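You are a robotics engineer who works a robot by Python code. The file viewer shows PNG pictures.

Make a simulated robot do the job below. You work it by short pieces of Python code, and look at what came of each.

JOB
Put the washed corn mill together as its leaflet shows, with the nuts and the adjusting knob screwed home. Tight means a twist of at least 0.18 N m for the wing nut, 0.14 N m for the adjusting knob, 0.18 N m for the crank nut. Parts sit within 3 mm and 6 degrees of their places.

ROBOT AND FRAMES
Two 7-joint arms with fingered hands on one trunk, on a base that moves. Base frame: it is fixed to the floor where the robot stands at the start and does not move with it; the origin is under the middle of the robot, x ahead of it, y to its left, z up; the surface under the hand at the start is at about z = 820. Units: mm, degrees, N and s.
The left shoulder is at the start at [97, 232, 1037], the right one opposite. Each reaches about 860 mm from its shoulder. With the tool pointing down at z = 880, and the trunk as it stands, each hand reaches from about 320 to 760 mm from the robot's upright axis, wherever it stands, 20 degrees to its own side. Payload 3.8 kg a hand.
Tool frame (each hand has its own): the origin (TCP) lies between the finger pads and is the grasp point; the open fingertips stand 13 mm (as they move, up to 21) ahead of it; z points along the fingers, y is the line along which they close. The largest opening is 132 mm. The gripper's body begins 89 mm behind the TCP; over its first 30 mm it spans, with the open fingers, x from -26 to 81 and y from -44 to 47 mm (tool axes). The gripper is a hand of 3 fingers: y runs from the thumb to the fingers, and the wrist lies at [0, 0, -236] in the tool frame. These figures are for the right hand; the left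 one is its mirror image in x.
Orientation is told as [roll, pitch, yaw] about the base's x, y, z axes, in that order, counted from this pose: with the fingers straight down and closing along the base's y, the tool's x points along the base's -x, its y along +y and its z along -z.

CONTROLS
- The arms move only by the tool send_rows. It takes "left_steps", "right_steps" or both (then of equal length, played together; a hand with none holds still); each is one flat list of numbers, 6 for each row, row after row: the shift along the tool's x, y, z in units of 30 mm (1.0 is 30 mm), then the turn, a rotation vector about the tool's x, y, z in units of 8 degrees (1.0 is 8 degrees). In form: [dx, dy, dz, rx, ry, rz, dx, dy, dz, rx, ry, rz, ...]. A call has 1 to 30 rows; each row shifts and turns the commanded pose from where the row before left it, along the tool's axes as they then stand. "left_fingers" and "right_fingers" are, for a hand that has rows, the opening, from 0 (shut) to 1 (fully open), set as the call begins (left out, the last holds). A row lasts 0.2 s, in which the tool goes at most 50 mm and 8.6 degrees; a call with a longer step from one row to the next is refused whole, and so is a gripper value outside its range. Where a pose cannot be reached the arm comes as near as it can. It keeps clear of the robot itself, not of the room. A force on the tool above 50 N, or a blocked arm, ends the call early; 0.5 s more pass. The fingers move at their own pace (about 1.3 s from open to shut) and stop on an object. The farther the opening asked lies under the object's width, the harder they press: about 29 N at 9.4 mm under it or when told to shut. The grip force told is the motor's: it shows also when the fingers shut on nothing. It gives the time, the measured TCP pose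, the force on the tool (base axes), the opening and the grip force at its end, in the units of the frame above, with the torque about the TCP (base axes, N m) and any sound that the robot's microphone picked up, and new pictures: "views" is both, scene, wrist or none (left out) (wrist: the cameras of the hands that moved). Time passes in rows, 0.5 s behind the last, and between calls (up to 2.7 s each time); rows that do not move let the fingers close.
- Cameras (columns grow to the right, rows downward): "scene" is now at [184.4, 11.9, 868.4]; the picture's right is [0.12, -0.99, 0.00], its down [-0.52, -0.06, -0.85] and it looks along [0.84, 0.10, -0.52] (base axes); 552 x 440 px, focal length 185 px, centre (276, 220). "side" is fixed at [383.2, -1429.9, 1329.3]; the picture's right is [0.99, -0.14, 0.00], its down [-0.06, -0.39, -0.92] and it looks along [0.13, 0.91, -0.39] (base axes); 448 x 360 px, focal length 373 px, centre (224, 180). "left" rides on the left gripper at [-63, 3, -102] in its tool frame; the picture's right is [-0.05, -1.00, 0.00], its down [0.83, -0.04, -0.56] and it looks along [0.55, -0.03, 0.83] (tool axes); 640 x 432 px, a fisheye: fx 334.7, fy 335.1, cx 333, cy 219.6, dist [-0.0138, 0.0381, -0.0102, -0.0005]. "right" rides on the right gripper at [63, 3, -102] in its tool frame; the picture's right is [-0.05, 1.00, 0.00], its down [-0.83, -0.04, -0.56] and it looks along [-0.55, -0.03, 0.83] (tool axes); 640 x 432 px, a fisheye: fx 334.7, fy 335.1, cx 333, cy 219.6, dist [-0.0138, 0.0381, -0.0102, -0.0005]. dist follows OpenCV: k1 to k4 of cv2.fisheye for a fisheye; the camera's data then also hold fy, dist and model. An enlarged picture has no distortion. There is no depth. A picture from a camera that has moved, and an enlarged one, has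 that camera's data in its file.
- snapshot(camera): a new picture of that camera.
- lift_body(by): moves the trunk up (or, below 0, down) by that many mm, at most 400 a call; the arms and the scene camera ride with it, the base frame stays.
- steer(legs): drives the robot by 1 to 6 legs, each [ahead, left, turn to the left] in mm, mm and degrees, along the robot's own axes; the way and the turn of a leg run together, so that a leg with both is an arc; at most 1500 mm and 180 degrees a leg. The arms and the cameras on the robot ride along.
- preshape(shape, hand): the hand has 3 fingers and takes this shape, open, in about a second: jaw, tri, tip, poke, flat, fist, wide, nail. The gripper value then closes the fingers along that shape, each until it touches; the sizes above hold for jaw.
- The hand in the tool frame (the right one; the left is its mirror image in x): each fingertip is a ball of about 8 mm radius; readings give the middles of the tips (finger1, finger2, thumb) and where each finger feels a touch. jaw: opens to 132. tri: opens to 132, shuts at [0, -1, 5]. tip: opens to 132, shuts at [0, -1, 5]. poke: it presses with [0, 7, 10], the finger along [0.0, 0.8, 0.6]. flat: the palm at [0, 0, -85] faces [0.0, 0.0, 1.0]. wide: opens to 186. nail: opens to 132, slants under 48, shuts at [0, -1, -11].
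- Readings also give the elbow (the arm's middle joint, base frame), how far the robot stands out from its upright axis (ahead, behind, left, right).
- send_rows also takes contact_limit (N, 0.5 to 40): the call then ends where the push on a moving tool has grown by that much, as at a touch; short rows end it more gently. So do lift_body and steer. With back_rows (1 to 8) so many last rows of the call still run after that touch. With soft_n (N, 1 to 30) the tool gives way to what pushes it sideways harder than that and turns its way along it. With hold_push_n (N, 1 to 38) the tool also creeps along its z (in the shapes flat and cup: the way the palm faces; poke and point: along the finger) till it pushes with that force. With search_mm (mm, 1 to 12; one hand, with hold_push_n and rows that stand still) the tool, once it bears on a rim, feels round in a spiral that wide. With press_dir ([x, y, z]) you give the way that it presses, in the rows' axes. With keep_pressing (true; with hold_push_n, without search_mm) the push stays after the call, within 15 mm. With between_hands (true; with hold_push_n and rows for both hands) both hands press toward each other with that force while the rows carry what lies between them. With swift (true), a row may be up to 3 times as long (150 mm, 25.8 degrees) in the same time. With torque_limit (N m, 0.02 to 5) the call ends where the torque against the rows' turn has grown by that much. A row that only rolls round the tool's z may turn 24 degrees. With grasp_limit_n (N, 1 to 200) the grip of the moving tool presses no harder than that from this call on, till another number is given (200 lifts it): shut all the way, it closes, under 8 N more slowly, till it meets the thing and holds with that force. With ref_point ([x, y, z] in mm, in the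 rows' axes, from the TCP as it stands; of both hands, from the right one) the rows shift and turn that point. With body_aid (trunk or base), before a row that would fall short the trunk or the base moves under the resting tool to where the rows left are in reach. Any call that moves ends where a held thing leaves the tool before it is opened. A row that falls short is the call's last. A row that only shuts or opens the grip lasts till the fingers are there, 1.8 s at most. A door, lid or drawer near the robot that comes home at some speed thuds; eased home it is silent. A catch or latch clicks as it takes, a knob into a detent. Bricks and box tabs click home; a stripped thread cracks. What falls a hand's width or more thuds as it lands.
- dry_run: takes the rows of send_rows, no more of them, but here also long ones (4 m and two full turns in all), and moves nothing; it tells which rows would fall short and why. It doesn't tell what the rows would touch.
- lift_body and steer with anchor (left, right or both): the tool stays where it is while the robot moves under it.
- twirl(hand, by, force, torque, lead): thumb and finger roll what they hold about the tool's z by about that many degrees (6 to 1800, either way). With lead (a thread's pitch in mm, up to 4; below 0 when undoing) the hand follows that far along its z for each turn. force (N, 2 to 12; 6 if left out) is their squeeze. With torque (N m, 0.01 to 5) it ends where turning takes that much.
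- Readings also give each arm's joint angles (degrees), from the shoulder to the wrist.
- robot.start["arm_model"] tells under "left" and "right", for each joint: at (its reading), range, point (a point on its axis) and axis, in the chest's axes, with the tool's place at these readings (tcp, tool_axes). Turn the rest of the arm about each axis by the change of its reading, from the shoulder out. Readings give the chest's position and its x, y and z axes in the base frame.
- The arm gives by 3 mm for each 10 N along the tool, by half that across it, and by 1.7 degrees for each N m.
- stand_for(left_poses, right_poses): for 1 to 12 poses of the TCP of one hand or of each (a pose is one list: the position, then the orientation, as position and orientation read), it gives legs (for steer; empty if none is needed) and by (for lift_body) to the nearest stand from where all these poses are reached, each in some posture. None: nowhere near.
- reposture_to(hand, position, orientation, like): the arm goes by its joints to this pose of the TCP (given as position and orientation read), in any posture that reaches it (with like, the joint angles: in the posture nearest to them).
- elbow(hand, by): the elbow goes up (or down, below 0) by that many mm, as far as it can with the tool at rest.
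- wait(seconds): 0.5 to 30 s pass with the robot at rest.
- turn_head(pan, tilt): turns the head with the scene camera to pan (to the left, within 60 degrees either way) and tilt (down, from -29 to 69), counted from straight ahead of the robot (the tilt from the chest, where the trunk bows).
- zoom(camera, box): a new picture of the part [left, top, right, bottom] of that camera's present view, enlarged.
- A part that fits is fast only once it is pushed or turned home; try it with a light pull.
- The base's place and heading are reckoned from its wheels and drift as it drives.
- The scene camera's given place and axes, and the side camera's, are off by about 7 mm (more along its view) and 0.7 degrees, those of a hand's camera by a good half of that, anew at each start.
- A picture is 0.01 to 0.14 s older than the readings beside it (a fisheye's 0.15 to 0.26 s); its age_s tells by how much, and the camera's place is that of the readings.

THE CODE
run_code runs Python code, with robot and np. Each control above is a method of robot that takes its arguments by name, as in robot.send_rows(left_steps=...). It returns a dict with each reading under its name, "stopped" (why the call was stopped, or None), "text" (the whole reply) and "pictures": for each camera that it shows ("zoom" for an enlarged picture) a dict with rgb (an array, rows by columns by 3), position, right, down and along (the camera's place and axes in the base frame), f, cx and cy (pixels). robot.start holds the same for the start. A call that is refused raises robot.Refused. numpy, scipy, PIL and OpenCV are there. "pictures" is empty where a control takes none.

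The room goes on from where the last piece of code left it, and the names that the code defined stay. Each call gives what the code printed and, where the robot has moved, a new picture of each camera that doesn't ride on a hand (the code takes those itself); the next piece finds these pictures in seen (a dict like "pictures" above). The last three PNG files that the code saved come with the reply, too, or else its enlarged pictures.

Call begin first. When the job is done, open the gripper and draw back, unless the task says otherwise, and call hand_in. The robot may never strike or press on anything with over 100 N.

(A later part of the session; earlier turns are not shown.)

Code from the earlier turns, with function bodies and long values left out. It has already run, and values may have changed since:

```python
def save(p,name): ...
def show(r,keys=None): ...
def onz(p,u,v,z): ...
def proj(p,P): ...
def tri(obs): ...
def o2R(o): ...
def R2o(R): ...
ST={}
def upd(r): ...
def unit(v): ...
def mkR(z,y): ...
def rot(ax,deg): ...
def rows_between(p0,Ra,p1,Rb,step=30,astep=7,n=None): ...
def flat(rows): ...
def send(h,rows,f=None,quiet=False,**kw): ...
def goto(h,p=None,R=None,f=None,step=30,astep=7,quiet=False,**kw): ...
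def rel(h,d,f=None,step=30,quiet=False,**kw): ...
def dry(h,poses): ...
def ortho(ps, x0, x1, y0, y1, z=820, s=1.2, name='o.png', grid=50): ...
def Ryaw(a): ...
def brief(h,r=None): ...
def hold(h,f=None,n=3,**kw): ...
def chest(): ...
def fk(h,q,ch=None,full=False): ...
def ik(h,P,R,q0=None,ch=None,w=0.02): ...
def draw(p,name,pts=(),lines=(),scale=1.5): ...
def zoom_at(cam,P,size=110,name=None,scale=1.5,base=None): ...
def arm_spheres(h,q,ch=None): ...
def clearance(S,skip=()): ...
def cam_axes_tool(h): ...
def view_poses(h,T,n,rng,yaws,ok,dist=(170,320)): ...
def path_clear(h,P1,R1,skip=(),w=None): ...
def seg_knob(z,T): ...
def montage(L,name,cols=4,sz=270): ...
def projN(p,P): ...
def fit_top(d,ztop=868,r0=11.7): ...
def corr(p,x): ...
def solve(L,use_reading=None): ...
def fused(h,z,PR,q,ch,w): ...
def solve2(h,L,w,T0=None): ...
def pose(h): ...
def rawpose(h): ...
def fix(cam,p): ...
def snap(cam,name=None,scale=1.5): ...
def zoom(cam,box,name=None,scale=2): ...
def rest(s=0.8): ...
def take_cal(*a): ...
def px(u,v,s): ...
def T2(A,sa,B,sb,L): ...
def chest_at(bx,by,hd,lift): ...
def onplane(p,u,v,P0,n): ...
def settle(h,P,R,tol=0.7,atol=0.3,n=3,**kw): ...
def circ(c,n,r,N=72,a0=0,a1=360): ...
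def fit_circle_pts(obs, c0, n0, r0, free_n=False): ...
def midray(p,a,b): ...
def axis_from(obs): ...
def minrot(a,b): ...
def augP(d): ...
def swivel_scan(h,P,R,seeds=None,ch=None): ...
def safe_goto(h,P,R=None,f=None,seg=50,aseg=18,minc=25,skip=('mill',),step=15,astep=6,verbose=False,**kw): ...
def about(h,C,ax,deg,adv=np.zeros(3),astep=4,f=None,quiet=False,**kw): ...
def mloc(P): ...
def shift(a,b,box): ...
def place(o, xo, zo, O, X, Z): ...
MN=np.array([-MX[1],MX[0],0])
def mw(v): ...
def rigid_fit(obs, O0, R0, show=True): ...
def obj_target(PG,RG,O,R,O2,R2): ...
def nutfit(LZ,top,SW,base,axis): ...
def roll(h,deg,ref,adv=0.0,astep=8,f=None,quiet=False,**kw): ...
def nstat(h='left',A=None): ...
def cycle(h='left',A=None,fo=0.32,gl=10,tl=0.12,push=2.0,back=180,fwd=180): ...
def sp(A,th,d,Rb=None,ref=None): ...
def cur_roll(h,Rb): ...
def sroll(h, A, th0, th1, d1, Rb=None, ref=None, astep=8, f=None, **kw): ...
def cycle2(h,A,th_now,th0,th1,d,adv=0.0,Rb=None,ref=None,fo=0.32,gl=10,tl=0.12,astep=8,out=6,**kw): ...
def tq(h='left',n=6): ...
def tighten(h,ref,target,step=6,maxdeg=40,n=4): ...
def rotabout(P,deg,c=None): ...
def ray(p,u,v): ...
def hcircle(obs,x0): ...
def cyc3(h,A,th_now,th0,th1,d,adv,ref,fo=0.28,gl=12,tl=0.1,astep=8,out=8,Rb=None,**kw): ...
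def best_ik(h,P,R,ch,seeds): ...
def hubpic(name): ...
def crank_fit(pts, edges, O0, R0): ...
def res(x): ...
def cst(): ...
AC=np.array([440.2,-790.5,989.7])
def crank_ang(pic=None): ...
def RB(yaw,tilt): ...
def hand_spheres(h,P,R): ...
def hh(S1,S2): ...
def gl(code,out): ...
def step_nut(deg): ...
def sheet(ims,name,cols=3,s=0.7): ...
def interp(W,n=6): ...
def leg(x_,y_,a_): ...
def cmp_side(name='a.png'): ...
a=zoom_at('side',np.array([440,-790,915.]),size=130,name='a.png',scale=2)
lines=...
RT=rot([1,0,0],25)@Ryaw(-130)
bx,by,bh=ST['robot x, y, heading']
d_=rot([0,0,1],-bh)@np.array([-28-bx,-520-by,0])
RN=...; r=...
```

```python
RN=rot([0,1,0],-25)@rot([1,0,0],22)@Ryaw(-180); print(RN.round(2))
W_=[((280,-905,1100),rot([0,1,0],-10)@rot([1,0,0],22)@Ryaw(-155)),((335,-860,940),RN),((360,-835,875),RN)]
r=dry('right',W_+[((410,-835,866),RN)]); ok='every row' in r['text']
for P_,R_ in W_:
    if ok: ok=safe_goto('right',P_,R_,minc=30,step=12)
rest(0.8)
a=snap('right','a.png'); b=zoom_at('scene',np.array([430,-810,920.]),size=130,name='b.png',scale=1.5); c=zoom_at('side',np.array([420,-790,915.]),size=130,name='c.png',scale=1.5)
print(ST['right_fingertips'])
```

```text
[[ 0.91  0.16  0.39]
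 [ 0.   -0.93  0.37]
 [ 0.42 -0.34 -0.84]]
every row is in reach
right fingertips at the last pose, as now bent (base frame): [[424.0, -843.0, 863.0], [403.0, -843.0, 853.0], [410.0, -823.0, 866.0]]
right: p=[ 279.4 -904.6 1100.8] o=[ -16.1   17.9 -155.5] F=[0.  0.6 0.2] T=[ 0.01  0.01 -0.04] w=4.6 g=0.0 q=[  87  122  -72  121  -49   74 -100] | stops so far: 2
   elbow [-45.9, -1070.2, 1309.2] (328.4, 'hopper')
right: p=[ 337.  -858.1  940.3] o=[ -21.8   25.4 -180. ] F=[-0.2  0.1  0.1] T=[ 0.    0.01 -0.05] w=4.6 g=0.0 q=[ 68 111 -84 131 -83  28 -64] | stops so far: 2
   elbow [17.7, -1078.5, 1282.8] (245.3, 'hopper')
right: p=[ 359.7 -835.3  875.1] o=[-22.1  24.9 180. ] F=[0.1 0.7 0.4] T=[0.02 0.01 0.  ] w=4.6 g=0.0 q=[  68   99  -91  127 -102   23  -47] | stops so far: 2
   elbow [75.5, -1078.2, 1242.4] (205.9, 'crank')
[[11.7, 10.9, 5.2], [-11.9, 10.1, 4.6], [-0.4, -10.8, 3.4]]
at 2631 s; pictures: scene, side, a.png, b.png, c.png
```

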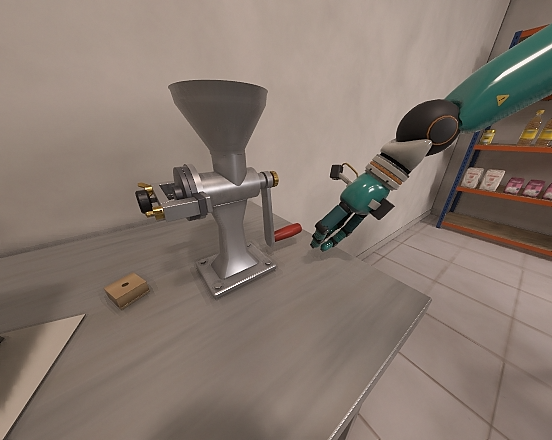

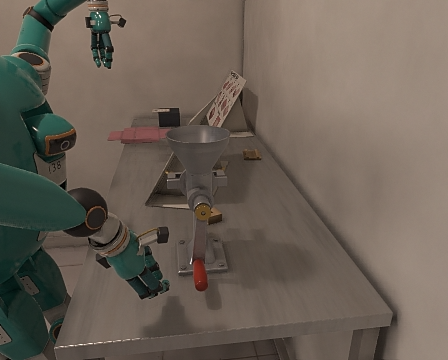

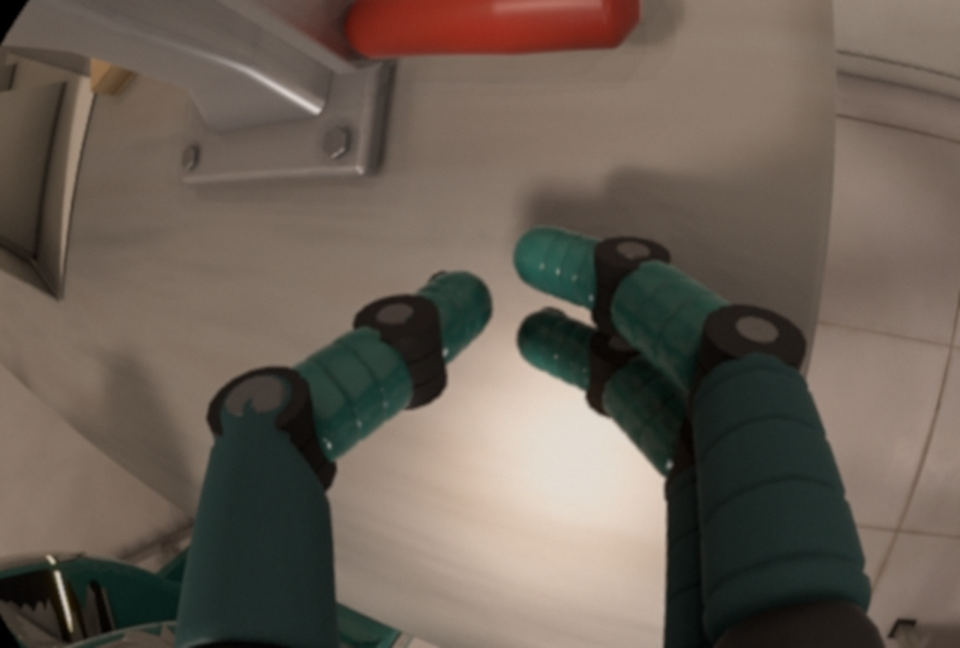

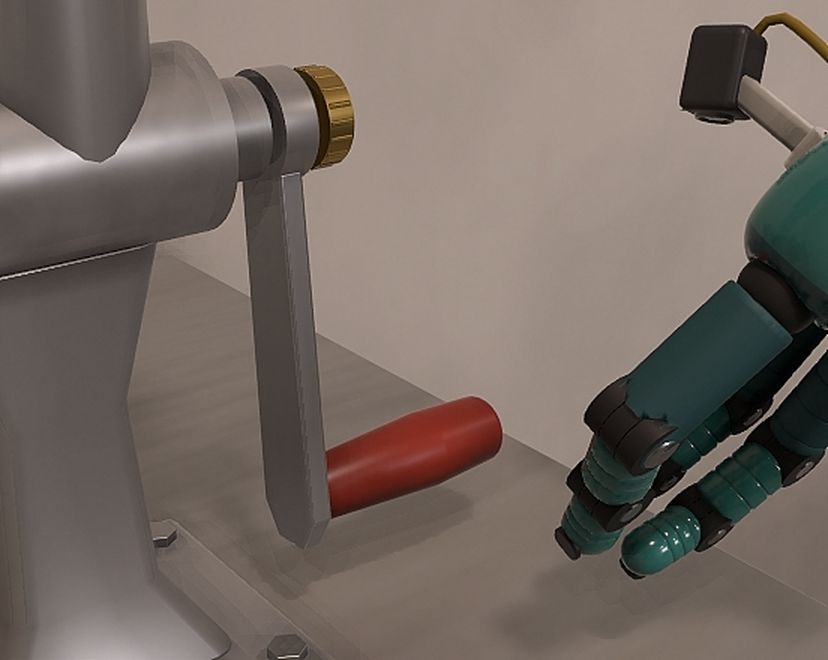

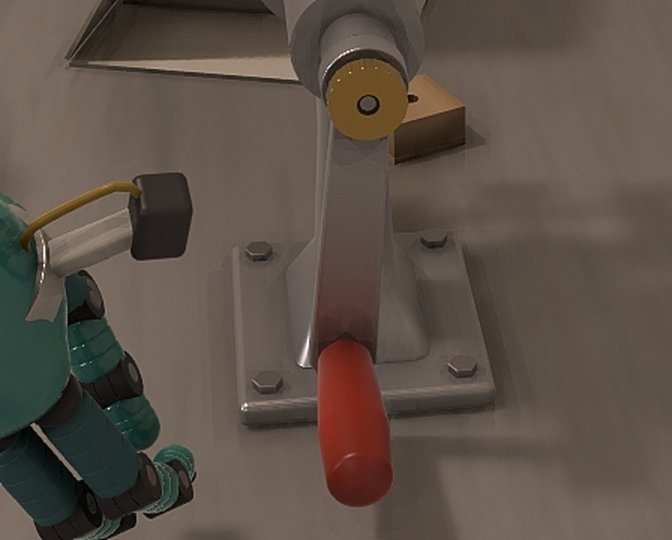

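```python
print(onz(a,*px(500,20,1.5),866),onz(a,*px(636,14,1.5),866),onz(a,*px(352,28,1.5),866),onz(b,*px(420,448,1.5),866))
def side_ang():
    p=zoom_at('side',np.array([440,-790,915.]),size=130); im=np.asarray(p['rgb']).astype(float)
    m=(im[...,0]>1.9*im[...,1])&(im[...,0]>60); yy,xx=np.nonzero(m); k=yy>yy.max()-30; hx=(xx[k].min()+xx[k].max())/2
    off=(422+.5)/2-.5-proj(p,AC)[0]
    u=[proj(p,AC+125*np.array([-np.sin(np.radians(t_)),0,-np.cos(np.radians(t_))])-MN*60)[0]+off for t_ in (0,7.5)]
    return round(7.5*(hx-u[0])/(u[1]-u[0]),1)
print(side_ang())
hx_=onz(a,*px(500,20,1.5),866)[0]
r=goto('right',(hx_-12.5-8-14.4-6,-822,869),RN,step=4,contact_limit=3); rest(0.5); print(side_ang())
for i in range(8):
    an=side_ang()
    if an<0.6: break
    r=rel('right',[min(5,max(1.2,an*2.18)),0,0],step=1.5,contact_limit=3,quiet=True); rest(0.6); print(pose('right')[0].round(1),ST['right_mean force'],side_ang())
    if r['stopped']: break
r=rel('right',[-30,-5,3],step=5,quiet=True); rest(1.5); print('final',side_ang())
b=zoom_at('scene',np.array([430,-790,930.]),size=150,name='b.png',scale=1.5); c=zoom_at('side',np.array([440,-790,915.]),size=130,name='c.png',scale=1.5)
```

```text
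[ 437.75 -820.35  866.  ] [ 439.23 -856.96  866.  ] [ 440.99 -769.06  866.  ] [ 441.77 -823.6   866.  ]
6.1
right: p=[ 397.8 -822.3  869. ] o=[ -22.1   25.  -180. ] F=[0.  0.1 0.3] T=[ 0.01 -0.01  0.  ] w=4.6 g=0.0 q=[  69   92  -89  120 -100   26  -48] | stops so far: 2
6.1
[ 402.6 -821.2  869. ] [0.18, 0.28, -0.15] 5.9
[ 406.6 -821.8  869.3] [-0.21, 0.27, -0.29] 4.5
[ 411.8 -822.2  869.2] [-0.61, 0.2, -0.16] 2.4
[ 416.5 -821.5  869.3] [-0.69, 0.01, -0.46] -0.2
final 0.7
at 2644 s; pictures: scene, side, b.png, c.png
```

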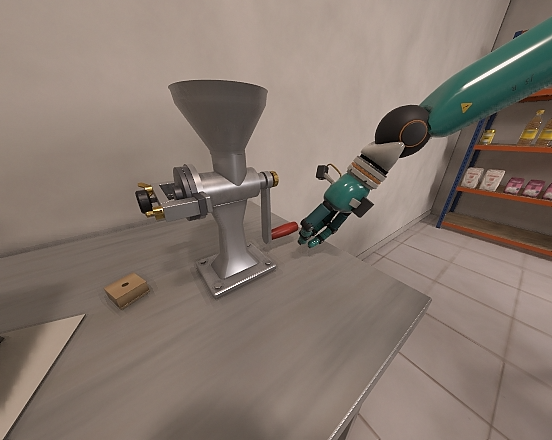

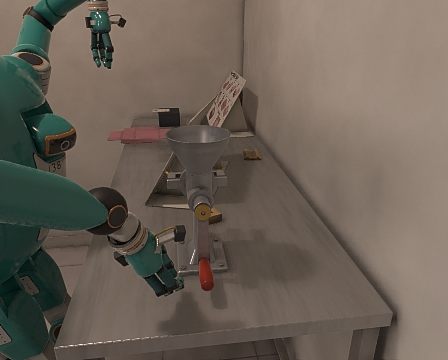

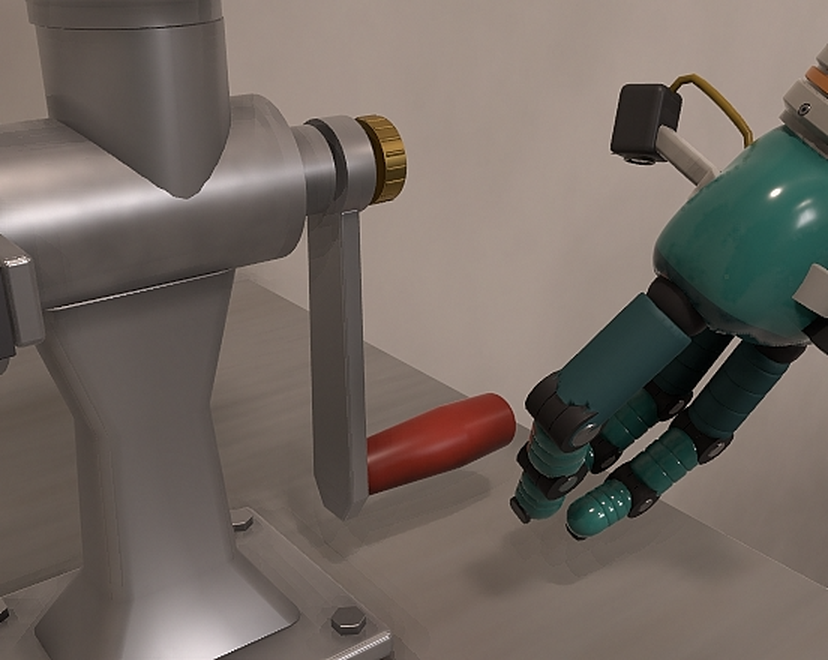

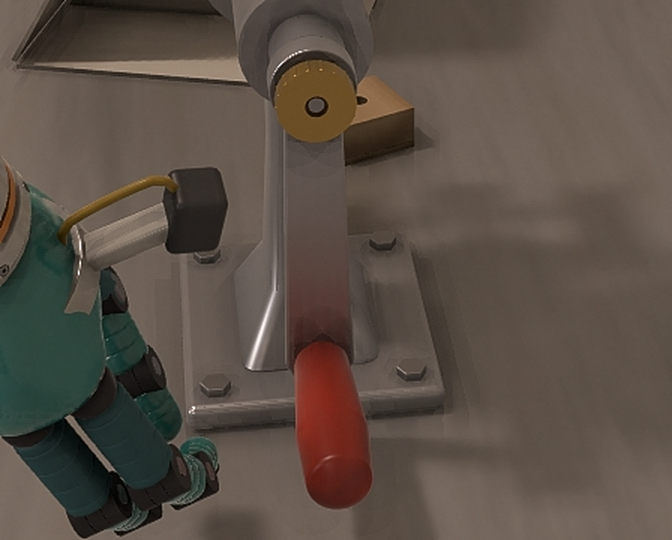

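```python
ok=True
for P_,R_ in W_[::-1][1:]:
    if ok: ok=safe_goto('right',P_,R_,minc=30,step=12)
if ok: ok=safe_goto('right',(230,-930,1130),W_[0][1],minc=30)
hold('right',f=1.0,n=6,quiet=True); hold('left',f=1.0,n=6,quiet=True); rest(2)
print(ST['left_position'],ST['right_position'],ST['left_mean force'],ST['right_mean force'],ST['left_gripper_width'],ST['right_gripper_width'],side_ang())
a=zoom_at('scene',np.array([445,-680,970.]),size=300,name='a.png',scale=2); b=zoom_at('scene',np.array([445,-610,990.]),size=100,name='b.png',scale=1.5); cmp_side('c.png')
```

```text
right: p=[ 333.4 -858.9  937.5] o=[-22.1  25.  180. ] F=[-0.7 -0.2 -1.4] T=[ 0.01  0.   -0.01] w=4.7 g=0.1 q=[ 70 112 -86 132 -82  28 -65] | stops so far: 2
   elbow [14.3, -1078.8, 1283.6] (246.6, 'hopper')
right: p=[ 281.2 -903.7 1102.6] o=[ -15.8   18.  -155.9] F=[0.9 0.4 0.2] T=[-0.02 -0.01  0.02] w=4.7 g=0.0 q=[ 87 123 -72 122 -49  74 -99] | stops so far: 2
   elbow [-46.2, -1070.0, 1306.4] (327.8, 'hopper')
right: p=[ 231.7 -930.8 1128.9] o=[ -15.7   18.1 -155.5] F=[-0.5 -0.4 -0.6] T=[-0.01  0.01  0.03] w=4.7 g=0.0 q=[  91  132  -72  122  -45   81 -105] | stops so far: 2
   elbow [-102.9, -1058.1, 1306.3] (378.0, 'hopper')
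[185.8, -161.0, 1209.1] [231.6, -930.9, 1128.9] [0.18, 0.11, -0.02] [0.01, -0.16, 0.09] 131.8 131.1 0.9
at 2660 s; pictures: scene, side, a.png, b.png, c.png
```

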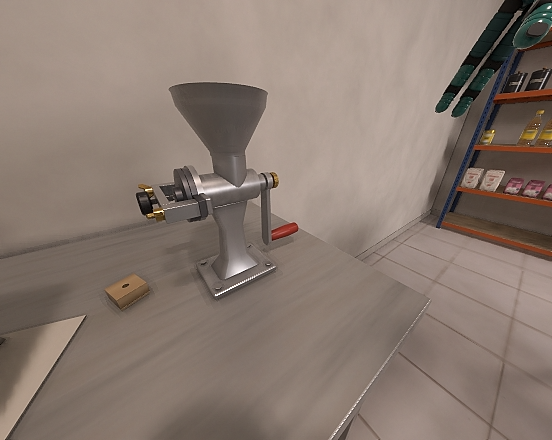

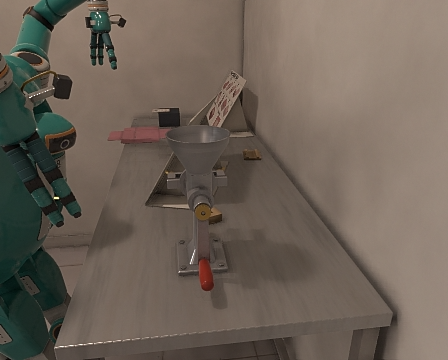

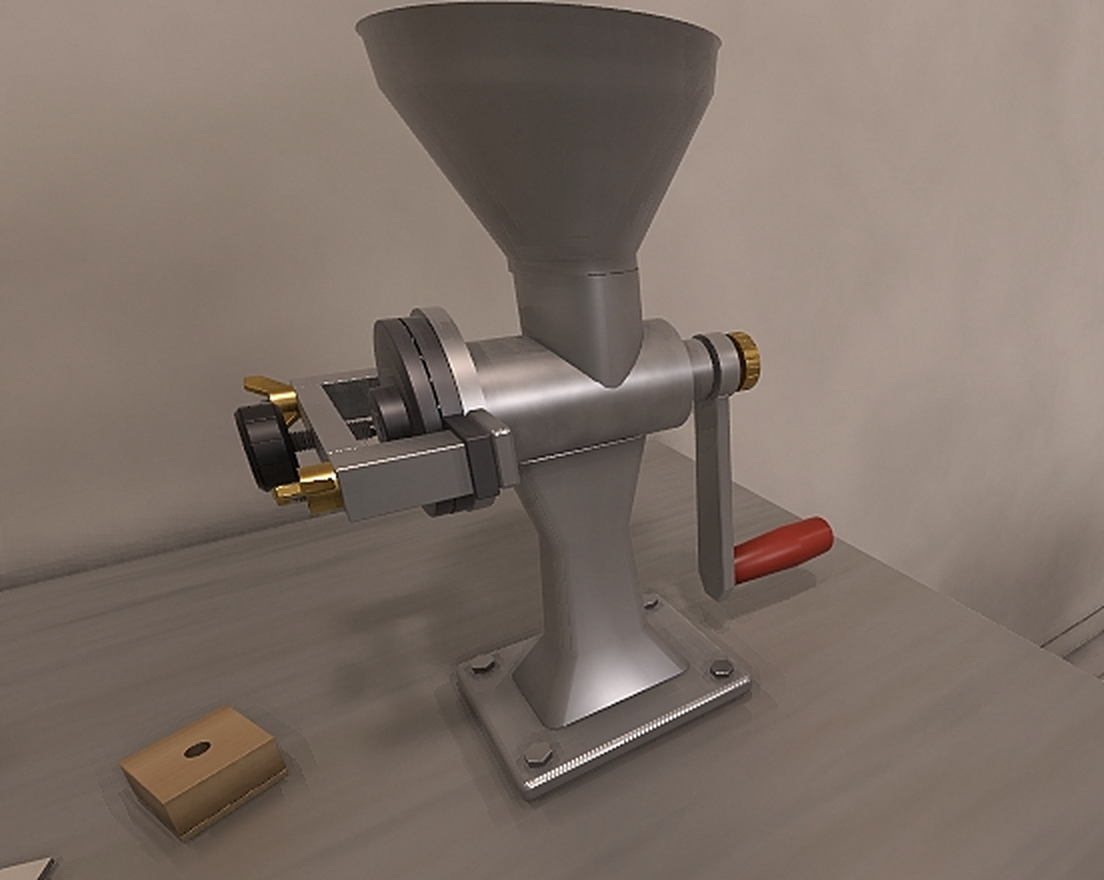

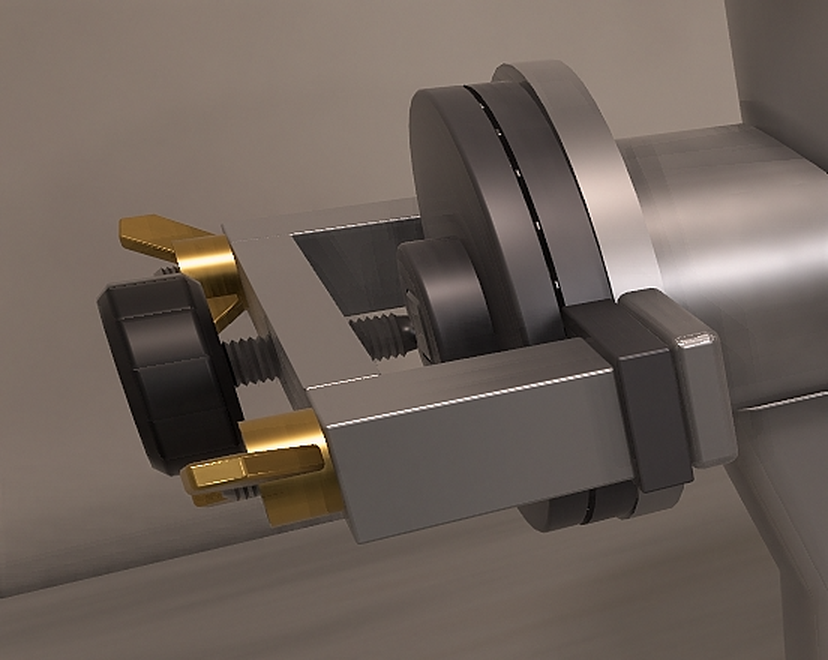

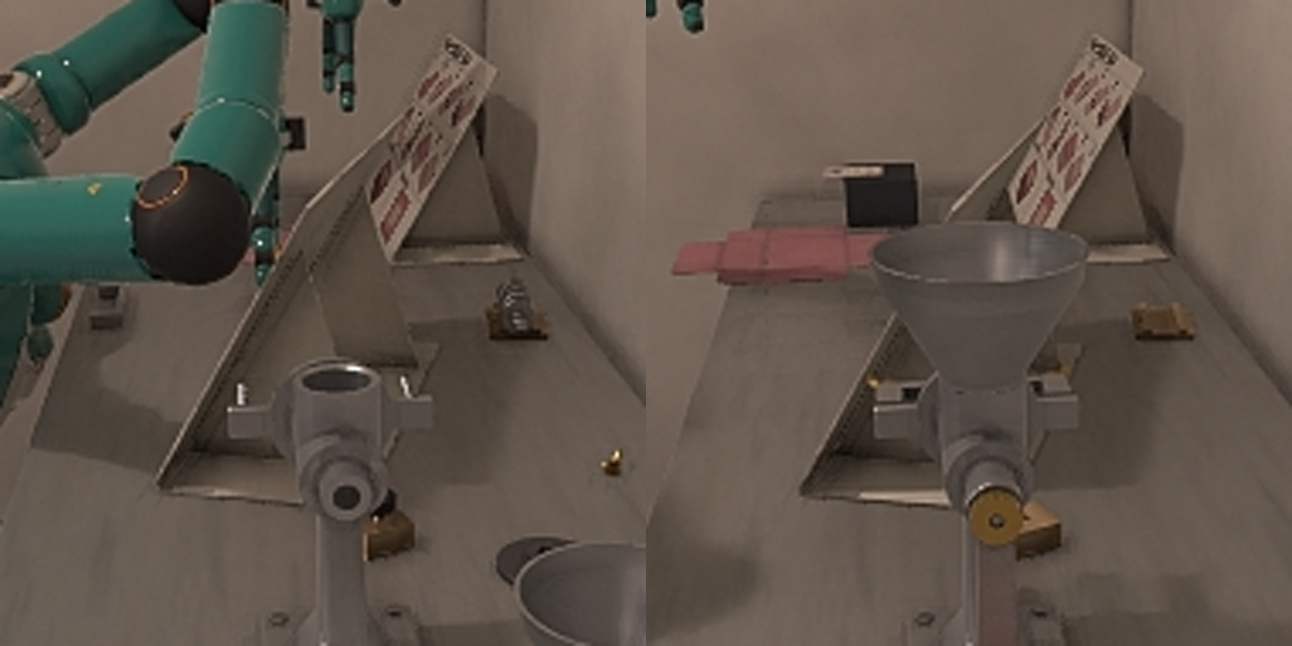

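Request:
hand_in()

```text
Handed in.
```

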